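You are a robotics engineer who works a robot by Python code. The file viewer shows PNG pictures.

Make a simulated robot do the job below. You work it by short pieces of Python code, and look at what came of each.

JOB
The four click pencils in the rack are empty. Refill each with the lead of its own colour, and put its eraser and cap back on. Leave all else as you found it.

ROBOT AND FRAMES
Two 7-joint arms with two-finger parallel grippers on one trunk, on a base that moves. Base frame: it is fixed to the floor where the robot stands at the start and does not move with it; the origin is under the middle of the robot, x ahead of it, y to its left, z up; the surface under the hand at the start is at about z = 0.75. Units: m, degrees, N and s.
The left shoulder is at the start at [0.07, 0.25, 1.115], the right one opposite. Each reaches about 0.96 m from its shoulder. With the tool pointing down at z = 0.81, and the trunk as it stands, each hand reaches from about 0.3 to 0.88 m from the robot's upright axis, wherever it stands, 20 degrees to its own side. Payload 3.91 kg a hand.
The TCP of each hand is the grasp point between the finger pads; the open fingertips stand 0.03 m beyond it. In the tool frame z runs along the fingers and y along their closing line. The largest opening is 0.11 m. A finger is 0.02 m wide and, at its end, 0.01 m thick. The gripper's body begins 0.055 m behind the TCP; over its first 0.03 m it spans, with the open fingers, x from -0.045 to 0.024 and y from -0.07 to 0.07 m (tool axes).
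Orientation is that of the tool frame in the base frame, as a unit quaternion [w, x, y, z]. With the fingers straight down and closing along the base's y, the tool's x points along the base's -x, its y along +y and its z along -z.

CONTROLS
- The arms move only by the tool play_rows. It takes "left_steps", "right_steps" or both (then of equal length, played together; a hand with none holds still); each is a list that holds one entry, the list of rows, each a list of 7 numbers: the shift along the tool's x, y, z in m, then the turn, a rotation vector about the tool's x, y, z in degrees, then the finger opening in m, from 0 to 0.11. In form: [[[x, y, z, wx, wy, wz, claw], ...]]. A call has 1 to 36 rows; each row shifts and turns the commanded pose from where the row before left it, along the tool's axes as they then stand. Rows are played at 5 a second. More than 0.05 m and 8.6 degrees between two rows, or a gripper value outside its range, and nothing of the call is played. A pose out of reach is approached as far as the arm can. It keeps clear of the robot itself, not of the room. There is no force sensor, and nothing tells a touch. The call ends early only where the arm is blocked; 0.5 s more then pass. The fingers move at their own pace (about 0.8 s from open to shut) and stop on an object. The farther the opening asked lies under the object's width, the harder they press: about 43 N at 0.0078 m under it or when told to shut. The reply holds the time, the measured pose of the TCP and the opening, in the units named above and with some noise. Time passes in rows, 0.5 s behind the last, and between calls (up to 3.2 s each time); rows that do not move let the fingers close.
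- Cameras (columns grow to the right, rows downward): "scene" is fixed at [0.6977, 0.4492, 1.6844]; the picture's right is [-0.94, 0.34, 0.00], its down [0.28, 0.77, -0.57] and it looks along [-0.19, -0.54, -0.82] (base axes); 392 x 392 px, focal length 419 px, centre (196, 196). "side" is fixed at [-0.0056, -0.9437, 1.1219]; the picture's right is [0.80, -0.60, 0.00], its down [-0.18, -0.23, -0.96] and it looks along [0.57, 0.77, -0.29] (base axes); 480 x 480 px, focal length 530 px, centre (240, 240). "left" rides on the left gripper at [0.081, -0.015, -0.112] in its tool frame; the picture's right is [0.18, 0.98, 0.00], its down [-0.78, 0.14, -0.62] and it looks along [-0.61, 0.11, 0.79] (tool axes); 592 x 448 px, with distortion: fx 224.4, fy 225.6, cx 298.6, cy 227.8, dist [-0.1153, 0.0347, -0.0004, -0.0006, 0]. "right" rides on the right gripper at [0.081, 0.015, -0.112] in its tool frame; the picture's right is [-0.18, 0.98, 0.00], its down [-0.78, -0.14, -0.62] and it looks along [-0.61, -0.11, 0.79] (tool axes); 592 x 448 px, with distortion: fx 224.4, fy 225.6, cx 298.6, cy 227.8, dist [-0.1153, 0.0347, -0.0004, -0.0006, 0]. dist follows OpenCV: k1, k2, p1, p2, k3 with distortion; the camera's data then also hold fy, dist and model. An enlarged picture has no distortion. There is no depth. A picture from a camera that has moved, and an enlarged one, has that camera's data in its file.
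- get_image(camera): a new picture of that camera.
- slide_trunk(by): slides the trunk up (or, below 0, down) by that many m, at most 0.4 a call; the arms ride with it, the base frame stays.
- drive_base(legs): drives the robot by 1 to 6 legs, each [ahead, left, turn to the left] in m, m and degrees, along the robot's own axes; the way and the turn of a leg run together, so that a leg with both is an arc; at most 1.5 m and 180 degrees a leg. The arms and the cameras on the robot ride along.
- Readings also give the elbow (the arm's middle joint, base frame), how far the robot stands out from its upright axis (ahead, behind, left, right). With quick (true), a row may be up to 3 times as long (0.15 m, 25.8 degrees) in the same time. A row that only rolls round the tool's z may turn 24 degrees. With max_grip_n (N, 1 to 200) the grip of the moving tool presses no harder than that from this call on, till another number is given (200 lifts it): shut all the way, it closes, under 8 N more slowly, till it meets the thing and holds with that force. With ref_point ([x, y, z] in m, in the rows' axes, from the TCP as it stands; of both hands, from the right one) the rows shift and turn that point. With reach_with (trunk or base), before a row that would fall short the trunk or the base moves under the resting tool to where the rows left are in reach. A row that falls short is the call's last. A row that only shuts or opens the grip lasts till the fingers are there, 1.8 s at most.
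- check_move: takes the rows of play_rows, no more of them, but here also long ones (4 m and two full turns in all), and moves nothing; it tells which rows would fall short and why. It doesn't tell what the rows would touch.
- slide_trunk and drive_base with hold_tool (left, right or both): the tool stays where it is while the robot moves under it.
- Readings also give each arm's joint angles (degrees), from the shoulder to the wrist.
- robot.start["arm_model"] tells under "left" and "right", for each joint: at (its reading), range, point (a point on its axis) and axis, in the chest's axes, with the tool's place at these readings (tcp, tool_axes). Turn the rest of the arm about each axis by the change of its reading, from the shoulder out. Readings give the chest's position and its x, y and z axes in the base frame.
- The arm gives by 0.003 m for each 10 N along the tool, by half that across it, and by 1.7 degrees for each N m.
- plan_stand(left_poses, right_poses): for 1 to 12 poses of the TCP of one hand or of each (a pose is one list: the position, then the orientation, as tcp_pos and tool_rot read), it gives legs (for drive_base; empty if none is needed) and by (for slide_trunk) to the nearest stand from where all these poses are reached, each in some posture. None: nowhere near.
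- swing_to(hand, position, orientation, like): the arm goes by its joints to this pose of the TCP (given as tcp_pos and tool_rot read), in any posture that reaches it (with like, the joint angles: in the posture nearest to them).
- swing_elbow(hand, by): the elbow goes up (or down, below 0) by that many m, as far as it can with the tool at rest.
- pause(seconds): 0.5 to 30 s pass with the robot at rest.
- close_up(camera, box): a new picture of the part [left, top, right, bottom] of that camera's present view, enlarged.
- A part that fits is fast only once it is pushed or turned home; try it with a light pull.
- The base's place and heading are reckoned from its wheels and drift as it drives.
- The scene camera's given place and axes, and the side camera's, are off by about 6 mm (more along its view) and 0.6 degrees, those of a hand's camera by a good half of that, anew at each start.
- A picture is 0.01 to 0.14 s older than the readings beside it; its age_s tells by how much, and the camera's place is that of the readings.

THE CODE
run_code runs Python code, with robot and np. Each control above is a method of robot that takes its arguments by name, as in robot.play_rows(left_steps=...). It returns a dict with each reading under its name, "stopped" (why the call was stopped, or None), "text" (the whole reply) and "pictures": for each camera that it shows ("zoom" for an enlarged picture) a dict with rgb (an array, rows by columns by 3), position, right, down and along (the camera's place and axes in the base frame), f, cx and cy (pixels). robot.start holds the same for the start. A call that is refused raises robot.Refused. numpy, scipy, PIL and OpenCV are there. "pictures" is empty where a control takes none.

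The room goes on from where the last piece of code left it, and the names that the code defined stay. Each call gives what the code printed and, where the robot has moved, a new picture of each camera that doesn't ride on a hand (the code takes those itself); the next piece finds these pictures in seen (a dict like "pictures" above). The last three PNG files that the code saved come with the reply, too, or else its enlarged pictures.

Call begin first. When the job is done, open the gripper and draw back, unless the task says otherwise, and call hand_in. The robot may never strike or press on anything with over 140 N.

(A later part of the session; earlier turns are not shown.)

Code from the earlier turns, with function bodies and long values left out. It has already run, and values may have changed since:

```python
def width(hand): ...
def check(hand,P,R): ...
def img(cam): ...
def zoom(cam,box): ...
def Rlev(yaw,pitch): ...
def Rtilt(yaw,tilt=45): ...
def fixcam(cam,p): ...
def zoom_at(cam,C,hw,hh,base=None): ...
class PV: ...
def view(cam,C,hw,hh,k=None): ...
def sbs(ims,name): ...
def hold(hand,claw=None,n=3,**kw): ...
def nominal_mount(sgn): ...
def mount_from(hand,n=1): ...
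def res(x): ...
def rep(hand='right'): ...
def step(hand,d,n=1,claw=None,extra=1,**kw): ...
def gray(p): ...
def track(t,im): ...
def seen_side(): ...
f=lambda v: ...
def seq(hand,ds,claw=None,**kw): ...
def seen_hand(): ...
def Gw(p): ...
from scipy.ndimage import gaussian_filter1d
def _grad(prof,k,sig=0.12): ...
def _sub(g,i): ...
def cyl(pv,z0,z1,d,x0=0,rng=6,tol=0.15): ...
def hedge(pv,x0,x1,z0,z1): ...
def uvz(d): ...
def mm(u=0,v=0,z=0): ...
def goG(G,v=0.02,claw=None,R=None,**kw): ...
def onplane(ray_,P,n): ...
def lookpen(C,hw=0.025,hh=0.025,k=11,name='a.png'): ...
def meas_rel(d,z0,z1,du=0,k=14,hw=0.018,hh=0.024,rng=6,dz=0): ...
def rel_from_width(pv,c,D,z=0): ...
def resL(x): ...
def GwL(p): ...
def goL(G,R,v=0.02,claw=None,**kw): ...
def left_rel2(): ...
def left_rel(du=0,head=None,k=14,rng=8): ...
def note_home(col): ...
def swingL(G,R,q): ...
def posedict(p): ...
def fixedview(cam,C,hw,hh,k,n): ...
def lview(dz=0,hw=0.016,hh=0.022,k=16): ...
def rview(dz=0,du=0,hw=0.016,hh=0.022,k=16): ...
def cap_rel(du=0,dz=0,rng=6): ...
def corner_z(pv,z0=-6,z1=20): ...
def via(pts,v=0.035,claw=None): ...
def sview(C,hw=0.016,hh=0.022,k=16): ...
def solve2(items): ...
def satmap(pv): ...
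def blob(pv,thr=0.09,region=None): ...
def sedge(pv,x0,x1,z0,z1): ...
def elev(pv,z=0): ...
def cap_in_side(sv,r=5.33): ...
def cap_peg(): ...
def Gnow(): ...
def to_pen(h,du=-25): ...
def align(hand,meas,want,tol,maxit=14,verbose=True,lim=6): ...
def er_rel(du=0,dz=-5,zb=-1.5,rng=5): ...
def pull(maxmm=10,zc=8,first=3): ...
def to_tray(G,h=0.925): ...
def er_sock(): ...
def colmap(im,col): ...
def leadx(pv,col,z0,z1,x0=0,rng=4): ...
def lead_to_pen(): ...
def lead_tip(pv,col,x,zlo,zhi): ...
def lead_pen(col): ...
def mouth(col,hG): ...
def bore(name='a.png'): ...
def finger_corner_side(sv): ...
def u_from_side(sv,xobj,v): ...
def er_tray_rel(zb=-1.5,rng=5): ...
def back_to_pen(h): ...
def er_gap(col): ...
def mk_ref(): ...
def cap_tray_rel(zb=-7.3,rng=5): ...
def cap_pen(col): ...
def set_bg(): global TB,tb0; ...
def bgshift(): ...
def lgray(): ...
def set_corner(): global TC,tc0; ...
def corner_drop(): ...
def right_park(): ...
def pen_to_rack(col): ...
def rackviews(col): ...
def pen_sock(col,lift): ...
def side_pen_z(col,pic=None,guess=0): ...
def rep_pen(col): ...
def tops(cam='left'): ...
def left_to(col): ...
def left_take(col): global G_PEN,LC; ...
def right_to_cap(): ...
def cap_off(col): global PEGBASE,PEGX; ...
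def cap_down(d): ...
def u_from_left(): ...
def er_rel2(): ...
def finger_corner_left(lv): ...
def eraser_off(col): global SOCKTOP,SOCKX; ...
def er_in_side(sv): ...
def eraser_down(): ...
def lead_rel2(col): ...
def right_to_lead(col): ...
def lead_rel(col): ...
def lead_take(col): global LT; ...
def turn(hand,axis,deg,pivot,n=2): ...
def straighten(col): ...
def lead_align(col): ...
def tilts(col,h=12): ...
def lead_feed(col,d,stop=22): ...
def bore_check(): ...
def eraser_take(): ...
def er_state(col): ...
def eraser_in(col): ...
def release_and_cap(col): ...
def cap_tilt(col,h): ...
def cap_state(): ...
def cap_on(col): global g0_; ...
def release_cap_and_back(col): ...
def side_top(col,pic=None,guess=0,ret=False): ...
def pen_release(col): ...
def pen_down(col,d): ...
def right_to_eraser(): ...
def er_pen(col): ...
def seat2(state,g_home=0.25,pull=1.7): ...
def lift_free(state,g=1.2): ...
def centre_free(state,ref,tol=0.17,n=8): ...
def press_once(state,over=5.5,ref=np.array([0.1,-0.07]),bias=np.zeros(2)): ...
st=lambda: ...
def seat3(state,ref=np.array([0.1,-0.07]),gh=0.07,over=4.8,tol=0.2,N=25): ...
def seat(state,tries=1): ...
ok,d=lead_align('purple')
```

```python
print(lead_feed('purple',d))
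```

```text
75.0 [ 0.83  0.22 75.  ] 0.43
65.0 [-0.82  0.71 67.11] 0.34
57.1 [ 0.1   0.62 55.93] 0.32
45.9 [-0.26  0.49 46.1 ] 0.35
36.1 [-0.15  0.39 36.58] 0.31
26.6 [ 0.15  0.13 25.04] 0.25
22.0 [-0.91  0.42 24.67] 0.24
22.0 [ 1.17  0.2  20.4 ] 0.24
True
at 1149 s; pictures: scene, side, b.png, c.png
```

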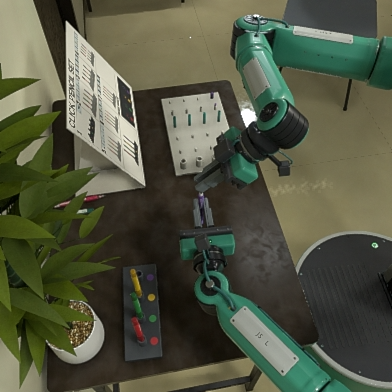

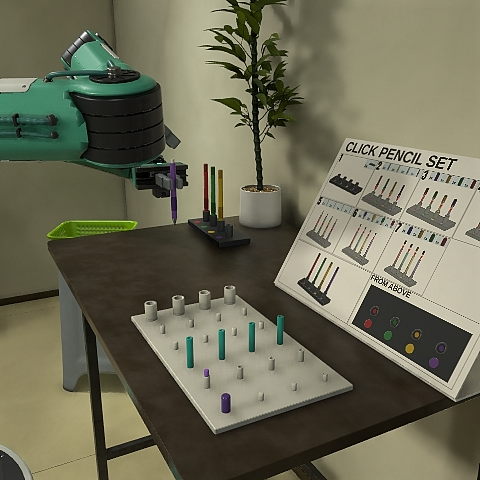

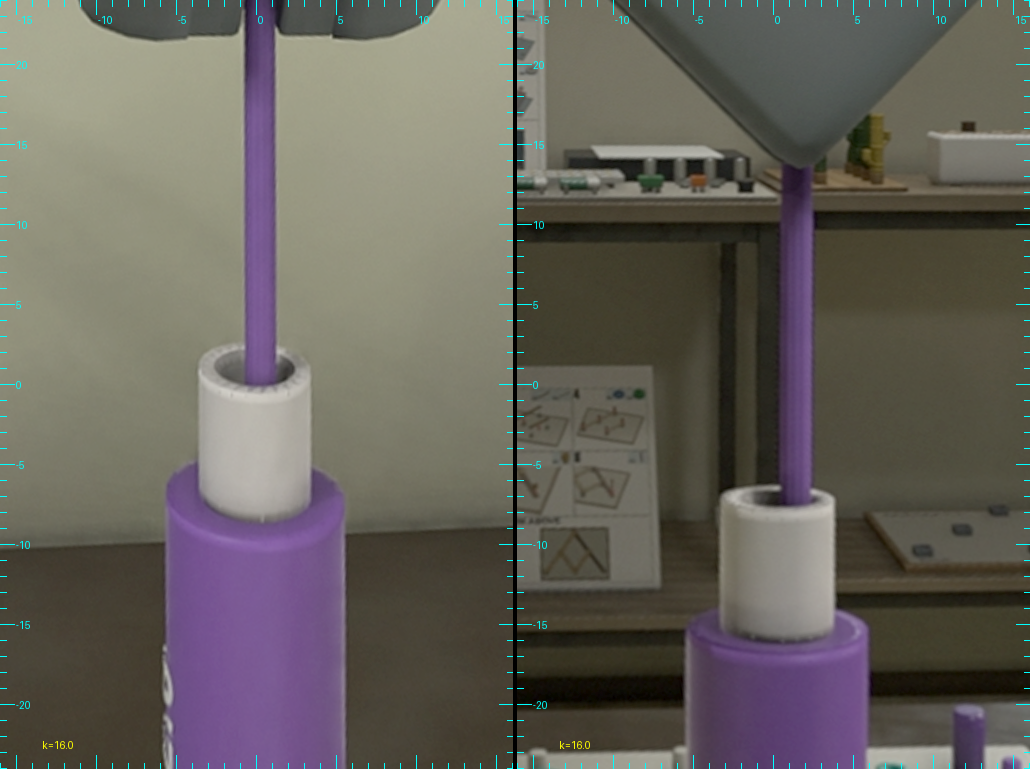

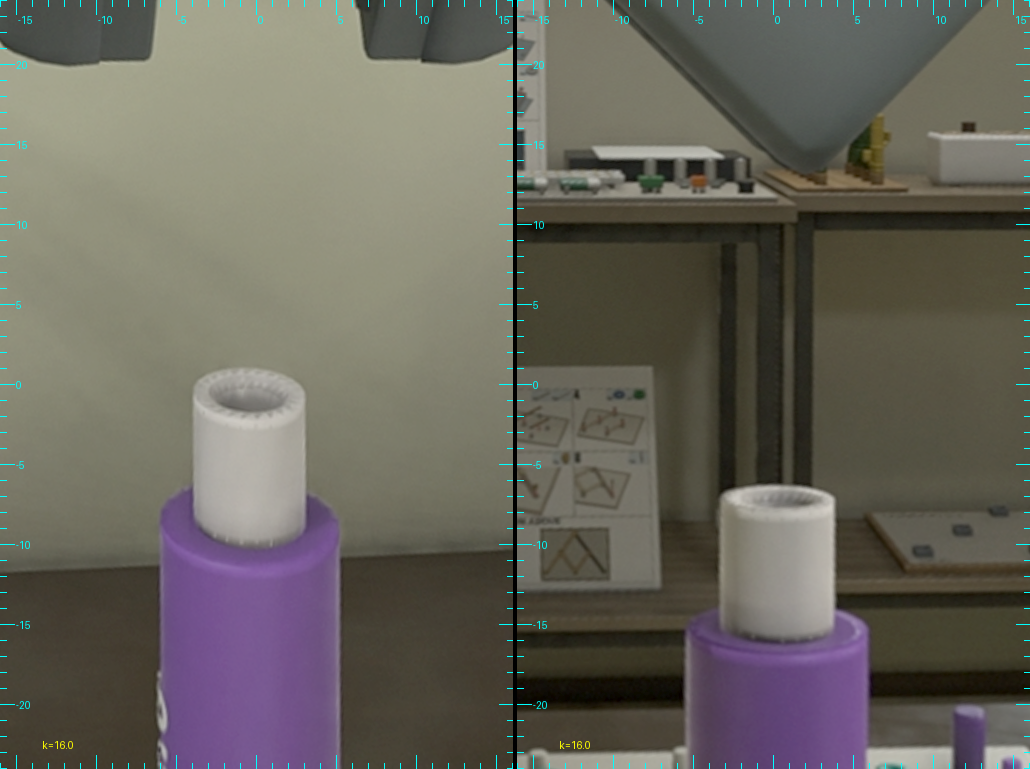

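```python
bore_check(); eraser_take()
d,(rv,lv,*info)=er_pen('purple'); print(d,info)
sbs([rv.draw(),lv.draw()],'c.png')
```

```text
right at [ 0.6034 -0.0677  1.0344] err mm [-1.3  1.1 -0.3] deg [-0.11 -0.07 -0.36] w 0.0118
right at [ 0.4909 -0.0694  1.0568] err mm [ 1.3 -1.5  0.3] deg [-0.2   0.05 -0.01] w 0.0236
G [ 0.3024 -0.4618  0.9251] err [-2.3  2.5  0.1] deg [ 0.37 -0.02  0.1 ] [  78.1  101.9  -76.6  125.7 -109.6   49.7 -146.9] w 0.0236
G [ 0.3057 -0.4646  0.7967] err [ 1.6  0.6 -0.3] deg [0.02 0.13 0.07] [  66.1   98.   -88.2  122.5 -135.    33.2 -129.5] w 0.0236
G [ 0.3036 -0.4661  0.7804] err [-0.1 -1.3 -0.6] deg [0.02 0.13 0.07] [  65.1   97.2  -89.7  121.4 -138.4   31.5 -127. ] w 0.0236
[-2.9137  3.3906 -4.3317]
0 [-2.5  -0.7  -2.07]
1 [-0.08 -0.2  -2.83]
2 [-0.89  0.63 -2.36]
3 [-1.31  0.26 -1.78]
4 [-1.18 -1.35 -1.34]
5 [-1.42 -1.71 -1.81]
6 [-0.64 -0.02 -2.78]
7 [-2.09 -0.09 -1.22]
8 [-1.64  0.58 -2.  ]
9 [-0.93 -0.74 -1.68]
10 [-0.6  -0.18 -1.33]
width 0.005
G [ 0.3025 -0.4616  0.9245] err [-0.7  0.  -0.5] deg [0.01 0.03 0.08] [  71.3  102.3  -71.4  126.  -110.3   47.9 -145.7] w 0.005
G [ 0.5095 -0.0627  0.9928] err [ 2.7 -0.4 -3.2] deg [-0.33 -0.19 -0.06] [  86.6   29.7  -72.6  116.3 -131.8   99.  -103.1] w 0.005
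G [ 0.5138 -0.0339  0.9875] err [ 0.4 -1.4  1.4] deg [ 0.23  0.26 -0.09] [  86.7   25.8  -73.6  114.4 -132.4   99.7 -101. ] w 0.005
[ -0.6757   4.0076 -17.8359] [(np.float64(0.4375), np.float64(2.1875), (np.float64(-0.7452119422091332), np.float64(3.7928601473774926), np.float64(340.6124404197849)), np.float64(10.5), np.float64(0.23589841684757218)), (np.float64(-3.4945965018451215), np.float64(7.553148237667674), np.float64(61.57326511871718)), np.float64(0.44441706867671726)]
at 1183 s; pictures: scene, side, a.png, b.png, c.png
```

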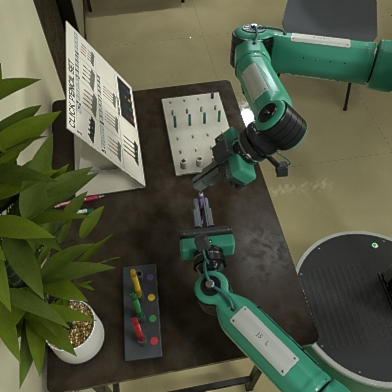

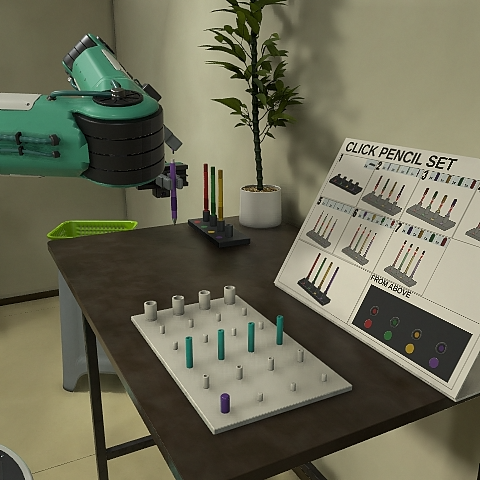

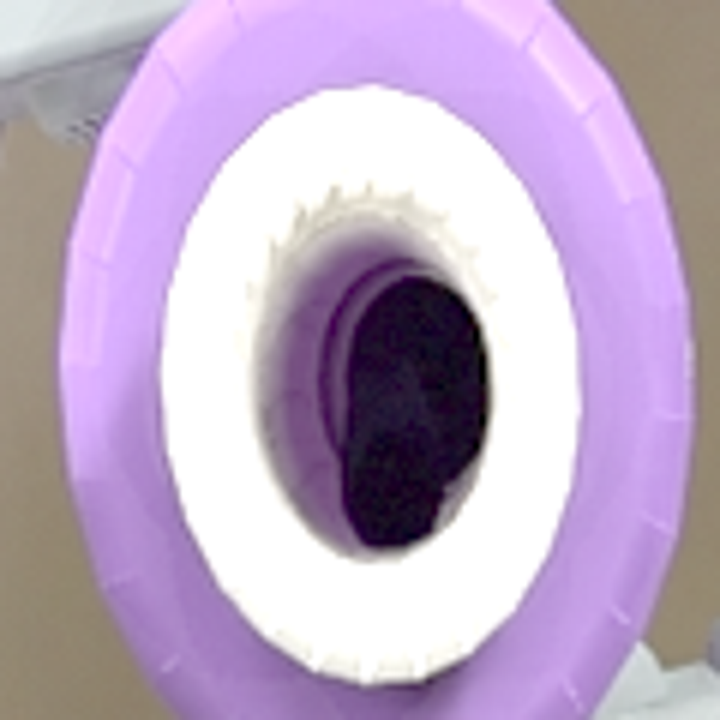

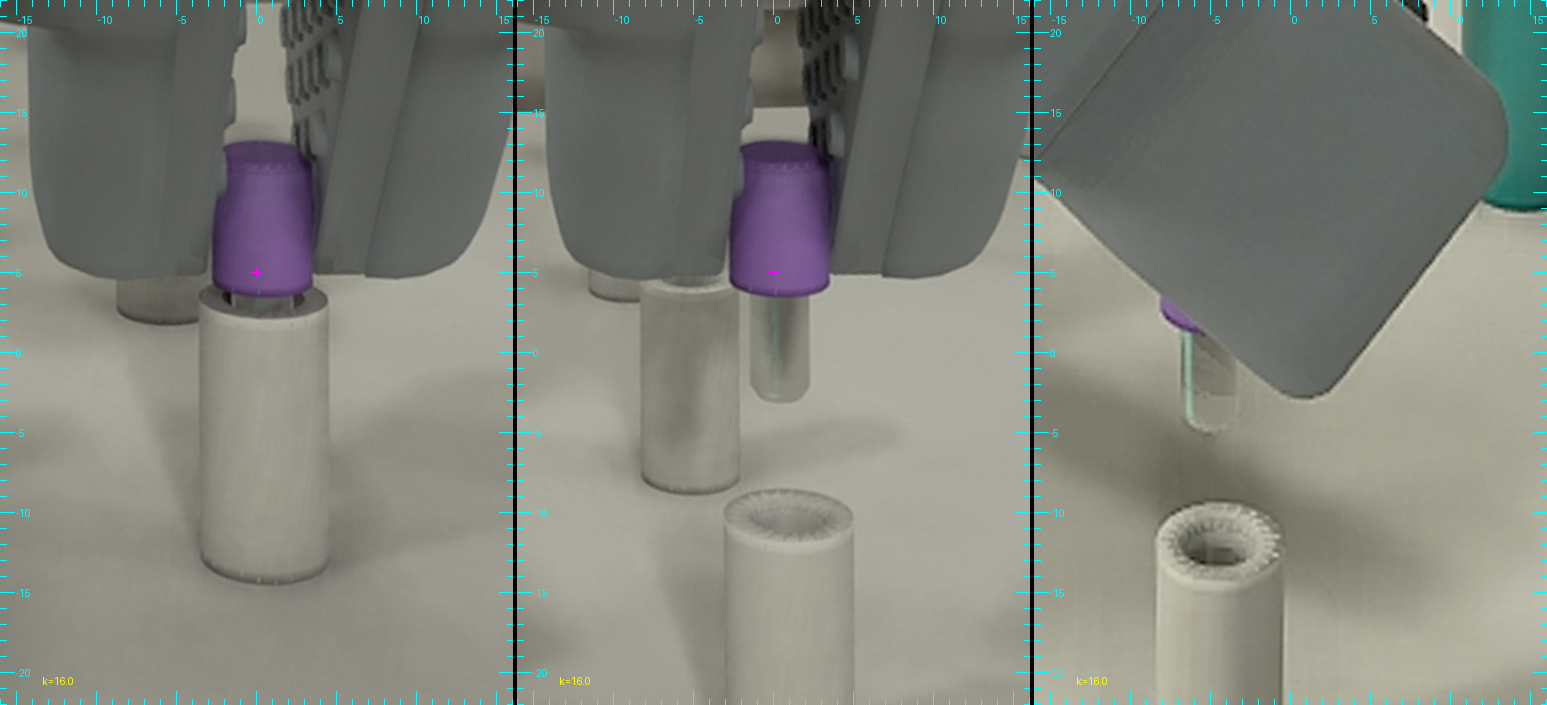

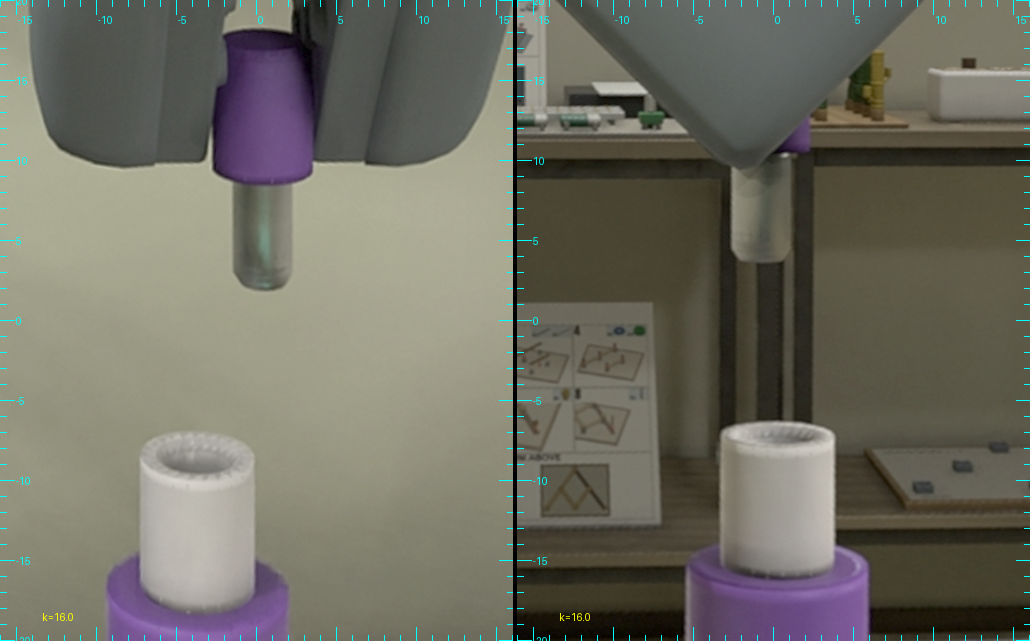

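```python
from scipy.ndimage import map_coordinates
def _edgeprof(lv,xc,zc,sgn,ang,ns):
    g=(255*(lv.im/255.)**0.7).mean(2)
    t=np.array([sgn*np.cos(ang),np.sin(ang)]); nrm=np.array([sgn*np.sin(ang),-np.cos(ang)])
    ss=np.linspace(7,16,60)
    X=xc+ss[:,None]*t[0]+ns[None,:]*nrm[0]; Zz=zc+ss[:,None]*t[1]+ns[None,:]*nrm[1]
    P=map_coordinates(g,[(lv.zs[0]-Zz)*lv.k,(X-lv.xs[0])*lv.k],order=1,mode='nearest')
    return np.gradient(gaussian_filter1d(np.median(P,0),2)),nrm
def fcorner(lv,xc,zc,rng=1.6):
    ns=np.arange(-rng,rng,1/32); A_=[];b_=[];sc=[]
    for sgn in (-1,1):
        best=None
        for a in np.radians(np.arange(40,50.1,0.5)) if sgn not in FANG else [FANG[sgn]]:
            gr,nrm=_edgeprof(lv,xc,zc,sgn,a,ns); gr=-gr; i=int(np.argmax(gr[1:-1]))+1
            if best is None or gr[i]>best[0]: best=(gr[i],a,ns[0]+_sub(gr,i)/32,nrm)
        FANG.setdefault(sgn,best[1]); A_.append(best[3]); b_.append(best[2]); sc.append(round(best[0]*32,1))
    dx,dz=np.linalg.solve(np.array(A_),np.array(b_)); return xc+dx,zc+dz,sc
def er_pen3(col='purple'):
    d,(rv,lv,(x0,x1,st_,zf,tx),c,xr)=er_pen(col); h=-d[2]; zc=9.2-h
    xr=cyl(rv,4,7,3.75,x0=0.4,rng=0.6,tol=0.06)[0] if h>8 else XR
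    c=cyl(rv,zc-6,zc-3,7.15,x0=xr,rng=5,tol=0.04)
    d=solve2([(rv,xr,c[0]),(lv,st_[0],tx)])
    return np.array([d[0],d[1],-h]),(rv,lv,(x0,x1,st_,zf,tx),c,xr)
XR=0.42
d,(rv,lv,*info)=er_pen3(); print(d,info)
step('right',mm(d[0],d[1],d[2]+11.5),n=6)
ok,d,(rv,lv,*info)=align('right',er_pen3,(0,0,-9.4),(0.55,0.5,1.0)); print(ok,d,info)
FANG={}
x0,x1,st_,zf,tx=info[0]
fc=fcorner(lv,st_[0]-1.2,zf-2.2,rng=2.5); print(fc,{k:np.degrees(v) for k,v in FANG.items()})
sbs([rv.draw(),lv.draw([fc[:2],(st_[0],zf)])],'a.png')
```

```text
[ -0.6652   4.1475 -17.8359] [(np.float64(0.4375), np.float64(2.1875), (np.float64(-0.7451745109832473), np.float64(3.792750243962246), np.float64(332.8638698259419)), np.float64(10.5), np.float64(0.2360671643382517)), (np.float64(-3.69189072254704), np.float64(7.156573563950884), np.float64(197.1915835903352)), np.float64(0.3886502213797769)]
0 [ -0.02  -1.01 -10.55]
1 [ 1.14 -0.92 -9.57]
2 [ 0.06  0.39 -9.94]
True [ 0.0637  0.3924 -9.9386] [(np.float64(2.125), np.float64(3.3125), (np.float64(0.2671259241780497), np.float64(3.8186047542244523), np.float64(304.0652542747107)), np.float64(2.4375), np.float64(0.2348846957535642)), (np.float64(-0.013294372710877411), np.float64(7.121762659491759), np.float64(110.38900710423833)), np.float64(0.38623851452145885)]
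(np.float64(-0.7108472679842713), np.float64(-0.40996979339693385), [np.float64(45.1), np.float64(50.1)]) {-1: np.float64(50.0), 1: np.float64(46.0)}
at 1187 s; pictures: scene, side, a.png
```

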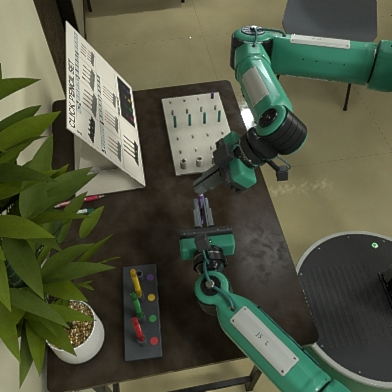

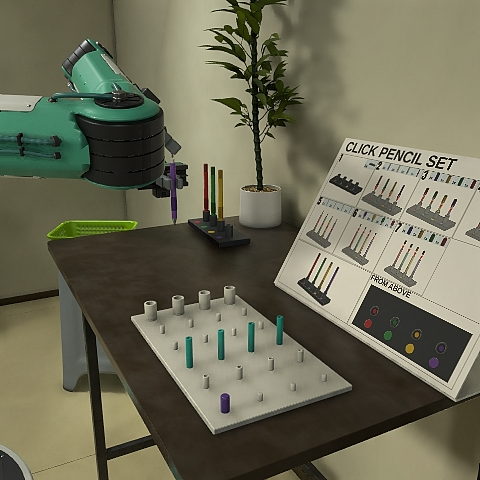

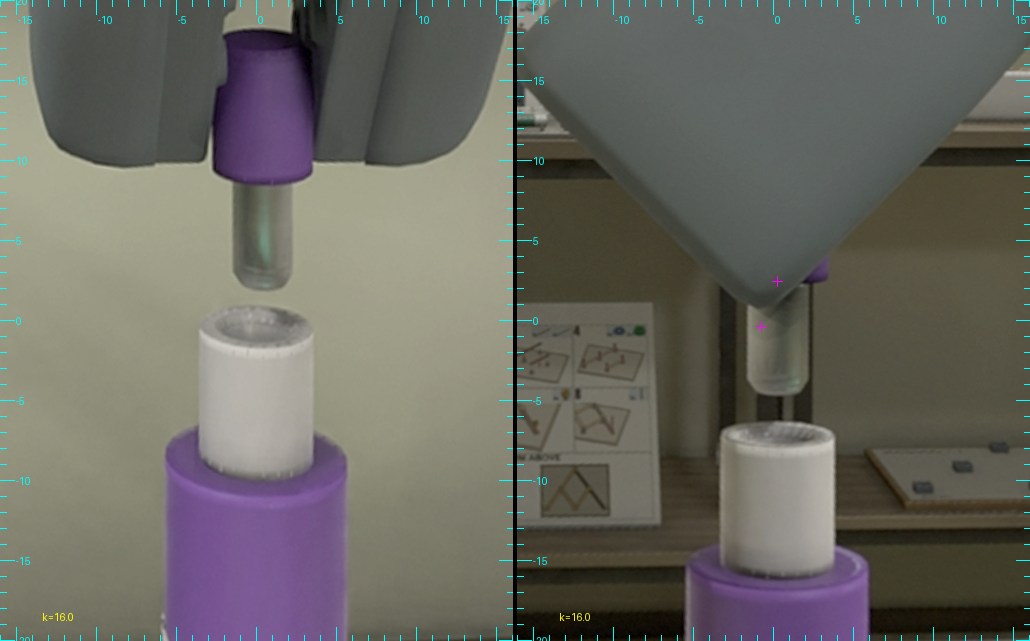

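```python
def _edgeprof(lv,xc,zc,sgn,ang,ns):
    f=lv.im.astype(np.float32)+4; g=300*(f[...,2]-f[...,0])/f.sum(2)
    t=np.array([sgn*np.cos(ang),np.sin(ang)]); nrm=np.array([sgn*np.sin(ang),-np.cos(ang)])
    ss=np.linspace(7.5,17,80)
    X=xc+ss[:,None]*t[0]+ns[None,:]*nrm[0]; Zz=zc+ss[:,None]*t[1]+ns[None,:]*nrm[1]
    P=map_coordinates(g,[(lv.zs[0]-Zz)*lv.k,(X-lv.xs[0])*lv.k],order=1,mode='nearest')
    return np.gradient(gaussian_filter1d(P.mean(0),3)),nrm
FANG={}
for i in range(4):
    d,(rv,lv,*info)=er_pen3(); x0,x1,st_,zf,tx=info[0]
    fc=fcorner(lv,-0.8,-0.1,rng=2.0); print(np.round(fc[:2],2),fc[2],st_[0].round(2),zf,{k:np.degrees(v) for k,v in FANG.items()})
sbs([lv.draw([fc[:2],(st_[0],zf)])],'a.png')
```

```text
[-0.94 -0.22] [np.float32(76.6), np.float32(107.9)] 0.27 2.4375 {-1: np.float64(45.0), 1: np.float64(44.5)}
[-0.94 -0.22] [np.float32(79.8), np.float32(110.9)] 0.27 2.375 {-1: np.float64(45.0), 1: np.float64(44.5)}
[-0.94 -0.21] [np.float32(75.3), np.float32(106.8)] 0.27 2.4375 {-1: np.float64(45.0), 1: np.float64(44.5)}
[-0.94 -0.22] [np.float32(77.6), np.float32(106.5)] 0.27 2.375 {-1: np.float64(45.0), 1: np.float64(44.5)}
at 1187 s; pictures: a.png
```

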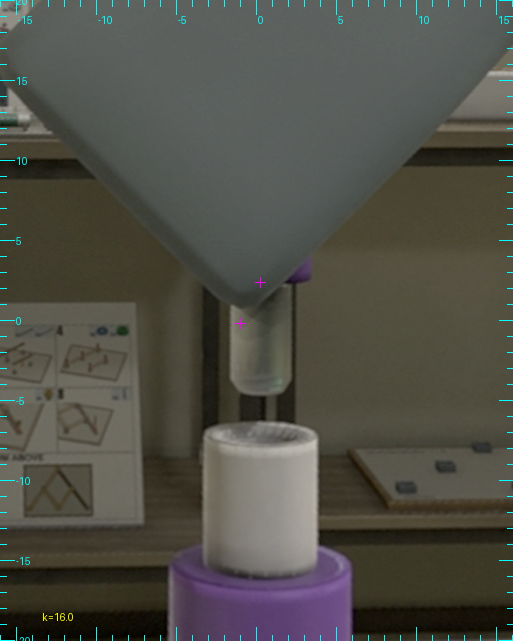

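```python
def st3(ret=False):
    foot,g_,rv=er_gap('purple'); gap=g_-8.44
    lv=lview(15,hh=0.02); tx=cyl(lv,-14.2,-12.6,7.2,rng=1.5,tol=0.06)[0]
    xc,zc,sc=fcorner(lv,tx-1.2,-11.3+1.08*max(gap,0),rng=2.0); xc,zc,sc=fcorner(lv,xc,zc,rng=1.0)
    ct=cyl(rv,foot-gap-6,foot-gap-2.5,7.15,x0=XR,rng=2,tol=0.04)[0]
    xr=cyl(rv,9.4,9.9,6.2,x0=0.35,rng=0.5,tol=0.06)[0]
    if not np.isfinite(xr): xr=XR
    d=solve2([(rv,xr,ct),(lv,xc+1.21,tx)])
    c=np.array([d[0],d[1],gap,bgshift()[1]]).round(2)
    return (c,rv,lv,(xc,zc,sc,tx,ct,xr,foot)) if ret else c
XR=0.39
set_bg()
d,_=er_pen3(); print(d)
step('right',mm(0.4*d[0],0.4*d[1],d[2]+3.8),n=6)
c,rv,lv,info=st3(True); print(c,info)
sbs([rv.draw(),lv.draw([info[:2]])],'a.png')
```

```text
[ 0.0637  0.3954 -9.8774]
[-0.8   0.07  4.43 -0.02] (np.float64(-1.7798053108738088), np.float64(-6.55754077334908), [np.float32(49.9), np.float32(75.9)], np.float64(0.2371172495915843), np.float64(0.40394968227013806), np.float64(0.38483354593069663), np.float64(8.495802198071033))
at 1188 s; pictures: scene, side, a.png
```

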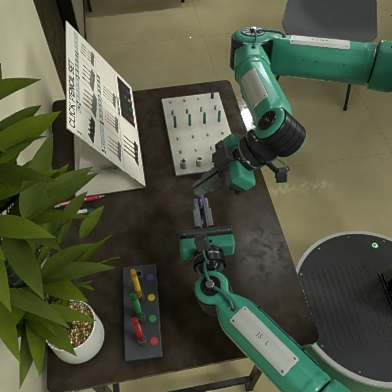

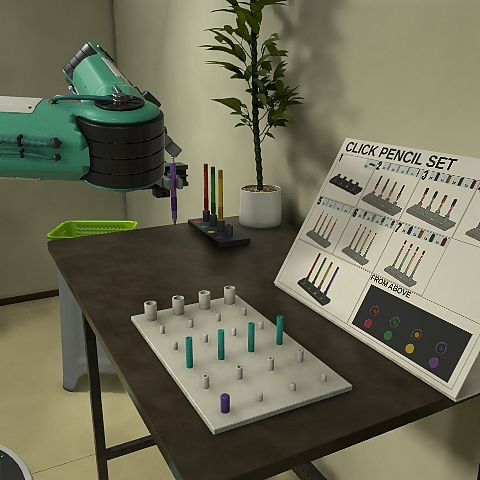

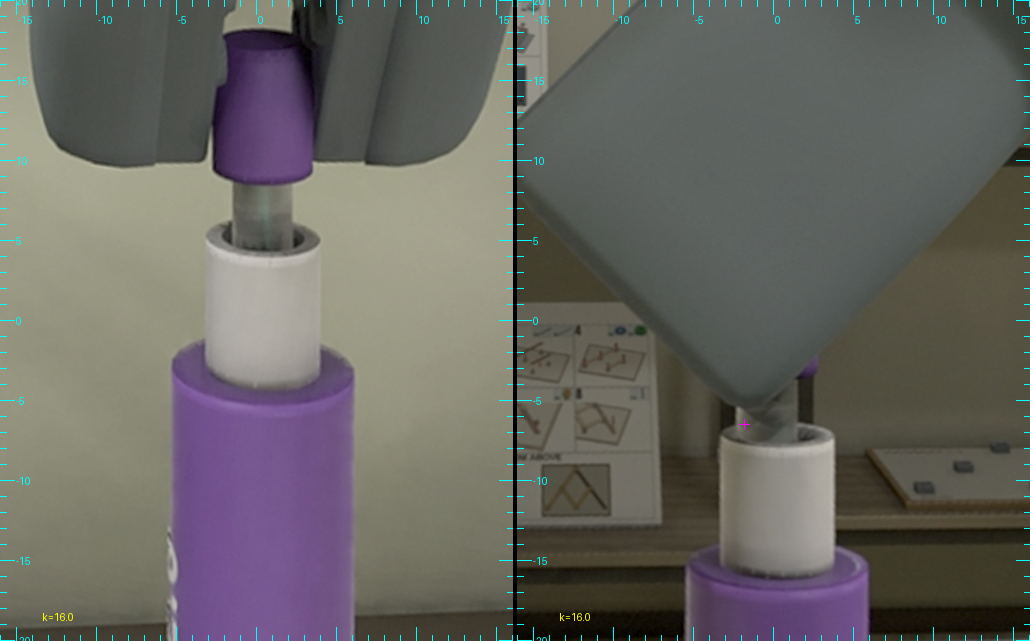

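```python
step('right',mm(-0.5,0,0),n=1); print(st3())
ok=seat(st3); print(ok)
c,rv,lv,info=st3(True); print(c,info)
sbs([rv.draw(),lv.draw([info[:2]])],'a.png')
```

```text
[ 0.05  0.36  4.26 -0.01]
 start [ 0.04  0.36  4.25 -0.01]
  down -1.2 [-0.14  0.01  2.03 -0.01]
  down -2.4 [ 0.03  0.48  1.19 -0.05]
  down -3.6 [-0.01  0.5   1.07 -0.07]
  down -4.8 [ 0.67  0.26  0.81 -0.18]
  down -6.0 [-0.01  0.16  0.21 -0.23]
  down -7.2 [-0.01 -0.33  0.19 -0.34]
  down -8.4 [ 0.11  0.16  0.17 -0.51]
  down -9.6 [ 0.15  0.19  0.15 -0.5 ]
  down -10.8 [ 0.19  0.21  0.14 -0.62]
  down -12.0 [ 0.22  0.22  0.14 -0.77]
contact at -5.6
  up -4.9 [ 0.22  0.21  0.15 -0.69]
  up -3.4 [ 0.17  0.2   0.14 -0.5 ]
  up -1.9 [ 0.17  0.16  0.15 -0.15]
  up -0.4 [ 0.31  0.16  0.13 -0.12]
  up 1.1 [0.42 0.13 0.09 0.12]
  up 1.2 [0.49 0.13 0.08 0.07]
spread [0.32 0.09 0.07]
  rest [ 0.54  0.13  0.07 -0.03]
False
[ 0.56  0.14  0.08 -0.03] (np.float64(-0.3651335901013427), np.float64(-10.19752937466714), [np.float32(20.2), np.float32(69.4)], np.float64(0.29893299889301517), np.float64(0.3942875719395289), np.float64(0.6008638684059484), np.float64(8.417453957721591))
at 1198 s; pictures: scene, side, a.png
```

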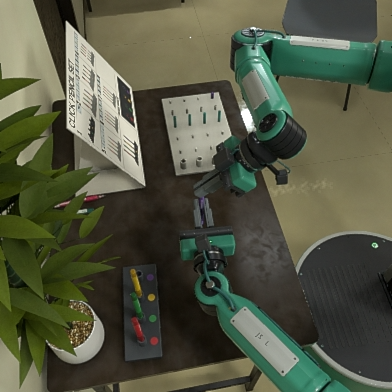

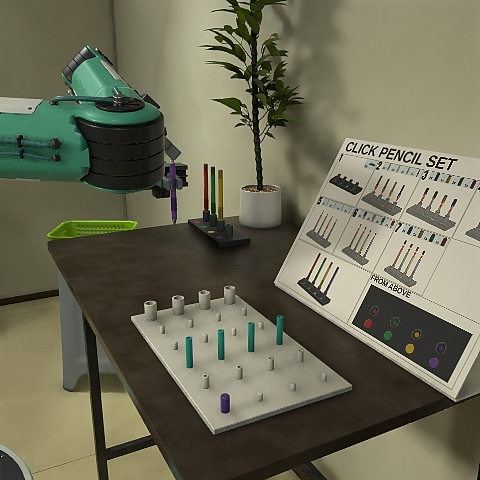

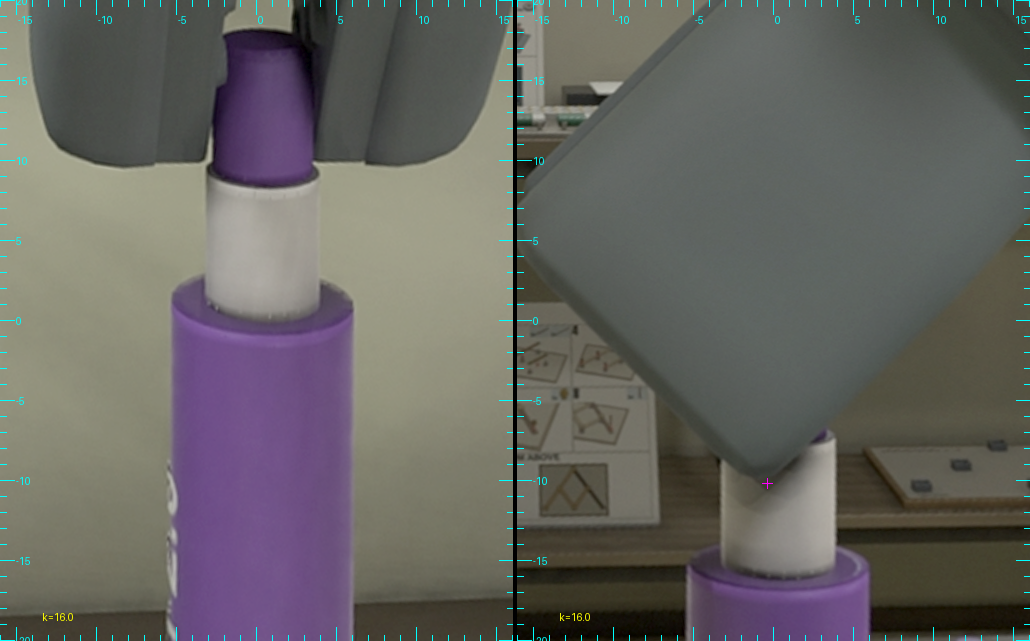

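```python
def st4():
    foot,g_,rv=er_gap('purple'); gap=g_-8.44
    ct=cyl(rv,foot-gap-6,foot-gap-2.5,7.15,x0=XR,rng=2,tol=0.04)[0]
    cb=cyl(rv,foot-gap-14,foot-gap-11,11.2,x0=XR,rng=2,tol=0.04)
    return np.round([ct,cb[0],cb[1],foot,gap,*bgshift()],2)
print('ct cb wb foot gap bgx bgy'); print(st4())
for s in ((0,1.5,0),(0,-3,0),(0,1.5,0),(0,0,1.2),(0,0,1.0),(0,0,-2.2)):
    step('right',mm(*s),n=2); print(s,st4())
sbs([rview(-10,0,hh=0.02).draw(),lview(15,hh=0.02).draw()],'a.png')
```

```text
ct cb wb foot gap bgx bgy
[ 0.39  0.36 11.23  8.42  0.09 -0.09 -0.03]
(0, 1.5, 0) [ 0.41  0.38 11.23  8.41  0.06  0.02  0.15]
(0, -3, 0) [ 0.38  0.34 11.23  8.42  0.07 -0.07 -0.3 ]
(0, 1.5, 0) [ 0.39  0.35 11.23  8.41  0.06 -0.02 -0.15]
(0, 0, 1.2) [ 0.4   0.36 11.23  8.4   0.06 -0.08  0.11]
(0, 0, 1.0) [ 0.37  0.34 11.23  8.39  0.06 -0.07 -0.05]
(0, 0, -2.2) [ 0.37  0.33 11.21  8.4   0.08 -0.02 -0.36]
at 1202 s; pictures: scene, side, a.png
```

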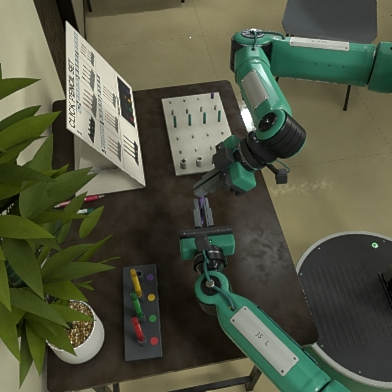

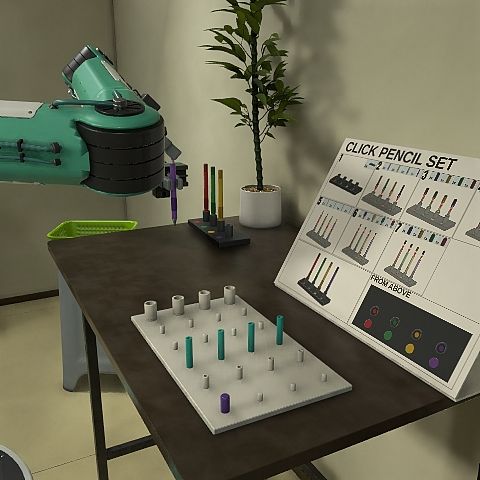

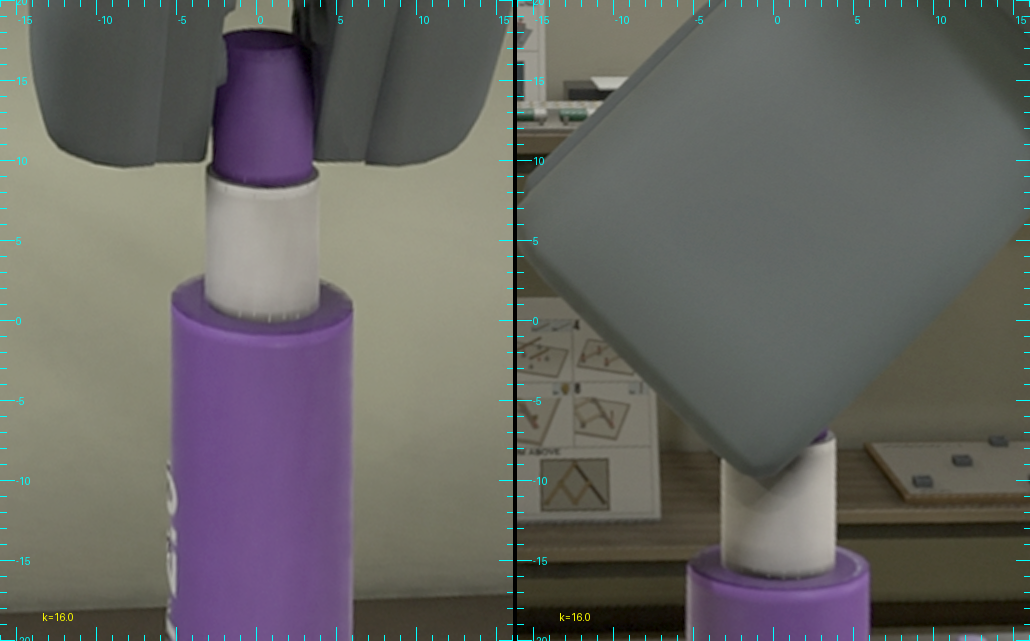

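```python
for s in (2.0,0.8,0.8):
    step('right',mm(0,0,s),n=2); c=st4(); print(s,c)
    if c[-1]>0.15 or c[4]>0.5: break
step('right',mm(0,0,-1.5),n=2); print('rest',st4())
```

```text
2.0 [ 0.37  0.35 11.24  8.39  0.06  0.01 -0.05]
0.8 [ 0.37  0.37 11.26  8.39  0.07 -0.03 -0.  ]
0.8 [-0.08 -0.09 11.21  8.49  0.98  0.01 -0.03]
rest [ 0.2   0.19 11.22  8.49  0.97  0.01  0.  ]
at 1205 s; pictures: scene, side, 3598_zoom.png, 3600_zoom.png, 3601_zoom.png
```

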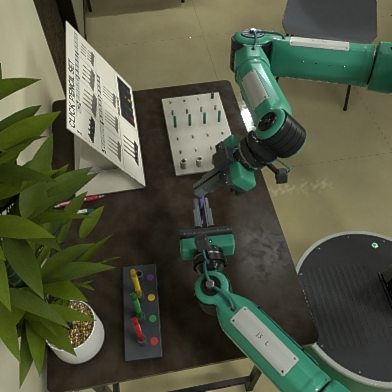

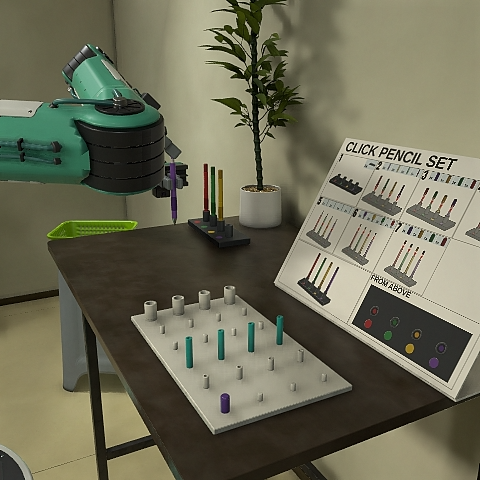

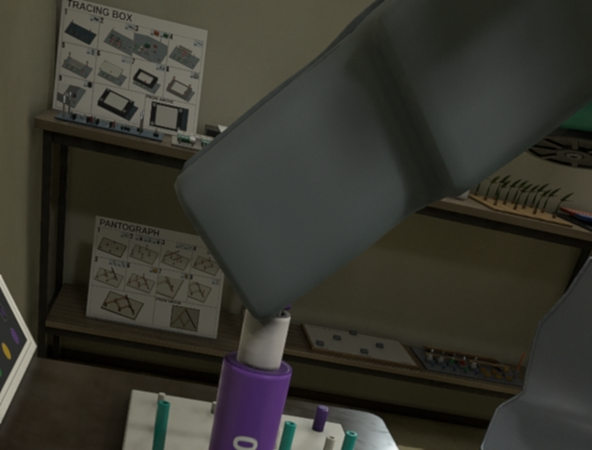

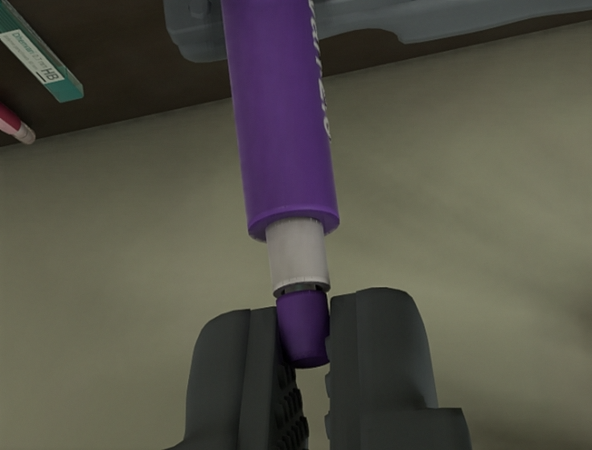

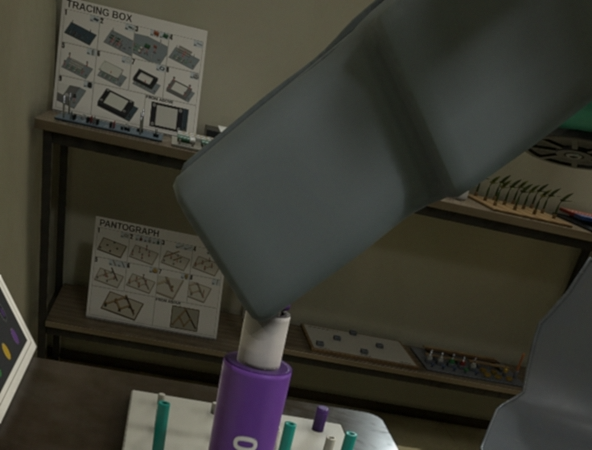

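```python
hold('right',0.024,4)
step('right',mm(0,0,1.0),n=1)
ok,d,(pv,lv,cc)=align('right',er_rel2,(-1.5,-0.25,-2.0),(1.0,0.3,0.4)); print(ok,d)
sbs([pv.draw([(0,5)]),lv.draw([cc])],'b.png')
```

```text
0 [-1.59 -0.   -1.17]
1 [-1.5  -0.32 -2.36]
True [-1.4958 -0.3201 -2.3608]
at 1207 s; pictures: scene, side, b.png
```

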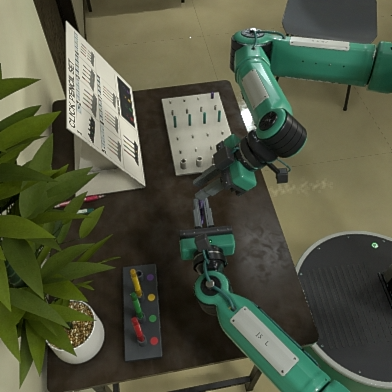

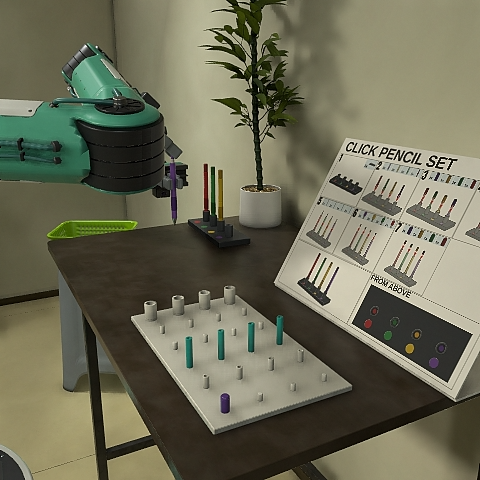

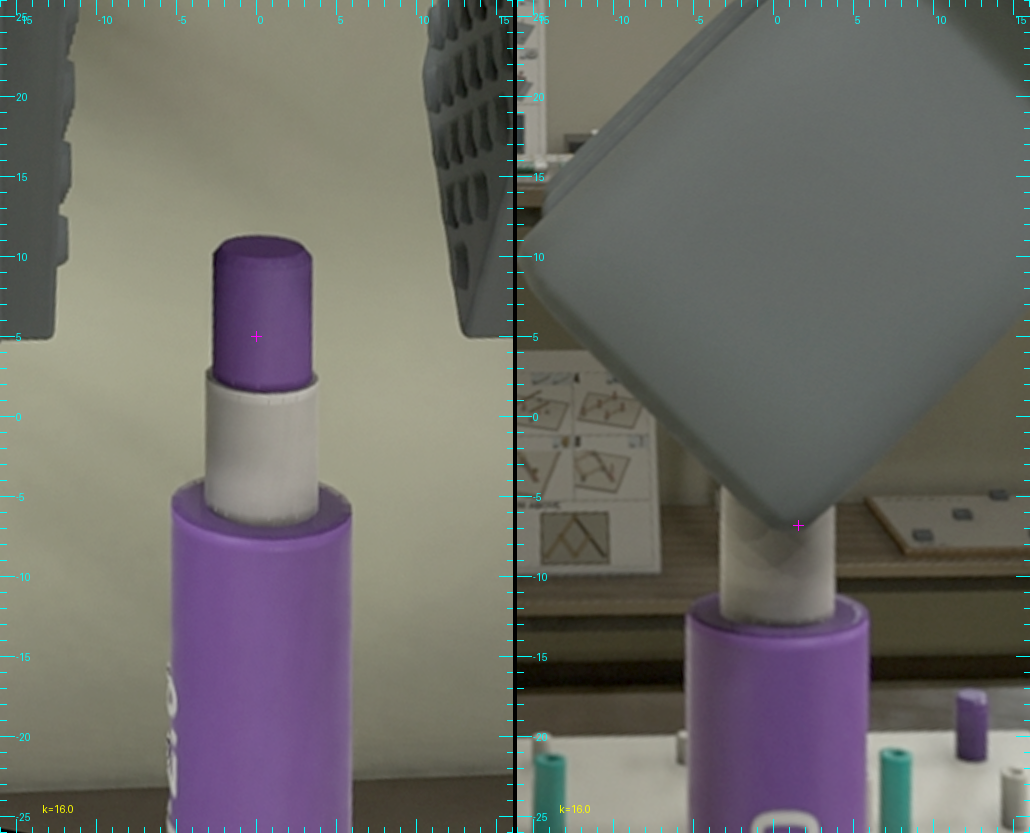

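```python
hold('right',0.0,1,max_grip_n=25); hold('right',0.0,2); print('width',width('right'))
st=lambda:er_state('purple')
print(st()); print(er_pen('purple')[1][2:])
sbs([rview(-10,0,hh=0.02).draw(),lview(15,hh=0.02).draw()],'a.png')
```

```text
width 0.0049
[-0.04  0.03  0.75 -0.02]
((np.float64(1.6875), np.float64(3.3125), (np.float64(0.2124999999999999), 0, 0), np.float64(-6.9375), np.float64(0.2591074680935961)), (np.float64(0.2917914962989485), np.float64(7.127889892529513), np.float64(48.45402056558607)), np.float64(0.3150661148750693))
at 1209 s; pictures: scene, side, a.png
```

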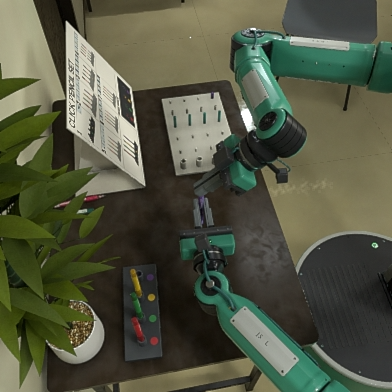

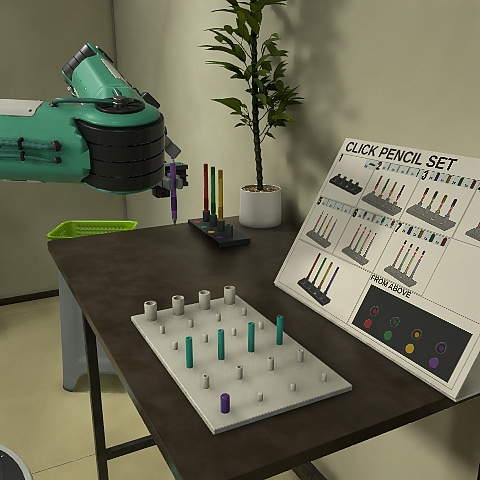

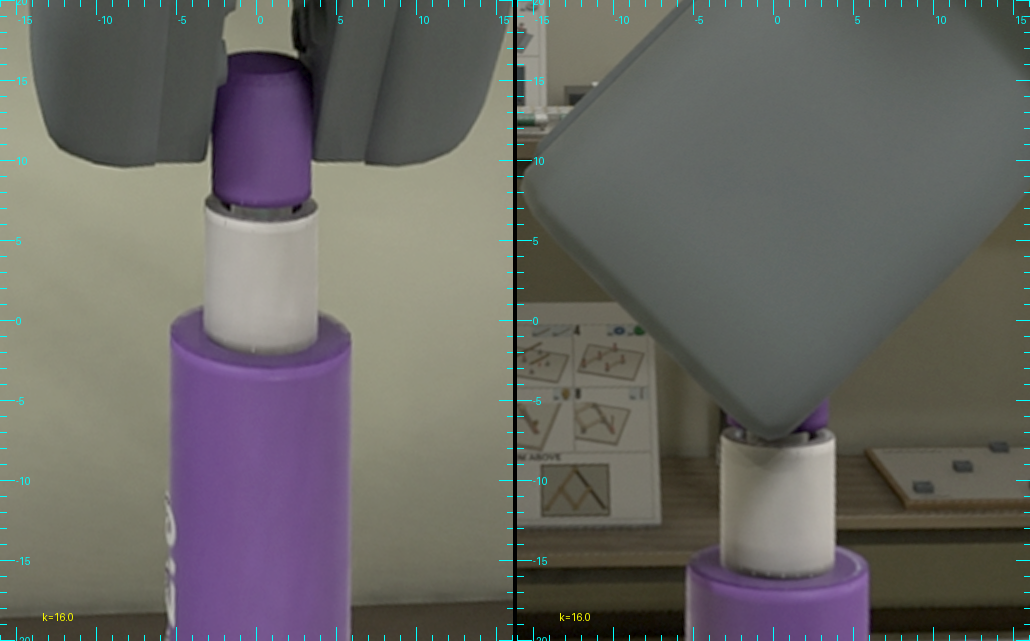

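```python
step('right',mm(0,0,11),n=7)
d,(rv,lv,*info)=er_pen('purple'); print(d,info); sbs([rv.draw(),lv.draw()],'c.png')
print(eraser_in('purple'))
```

```text
[ -0.6479  -1.1408 -11.4691] [(np.float64(-3.25), np.float64(2.875), (np.float64(-0.3061377613996239), np.float64(3.9089240938065934), np.float64(371.06428455205656)), np.float64(4.0), np.float64(0.2527945126980491)), (np.float64(1.5318032498500962), np.float64(7.1422765898483505), np.float64(125.56417191487496)), np.float64(0.31492798799753174)]
0 [ -0.65  -1.14 -11.47]
1 [ -0.69  -0.28 -10.37]
2 [ 0.45  0.19 -9.45]
[ 0.0624  0.0815 -4.4289]
 start [0.06 0.08 4.46 0.  ]
  down -1.2 [-0.12  0.39  3.58 -0.06]
  down -2.4 [-0.33  0.1   2.17 -0.02]
  down -3.6 [-0.25  0.33  0.87 -0.01]
  down -4.8 [-0.03  0.01  0.03 -0.04]
  down -6.0 [-0.04  0.    0.03 -0.45]
  down -7.2 [-0.04  0.01  0.03 -0.49]
  down -8.4 [-0.04  0.01  0.03 -0.45]
  down -9.6 [-0.05  0.01  0.03 -0.75]
contact at -4.3999999999999995
  up -3.7 [-0.05  0.    0.03 -0.48]
  up -2.2 [-0.05  0.01  0.04 -0.18]
  up -0.7 [ 0.01 -0.    0.03 -0.06]
  up 0.8 [-0.05  0.01  0.03 -0.1 ]
  up 1.2 [-0.05  0.01  0.03 -0.11]
spread [0.06 0.01 0.01]
  rest [-0.05  0.01  0.03 -0.12]
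True
at 1221 s; pictures: scene, side, c.png, a.png, b.png
```

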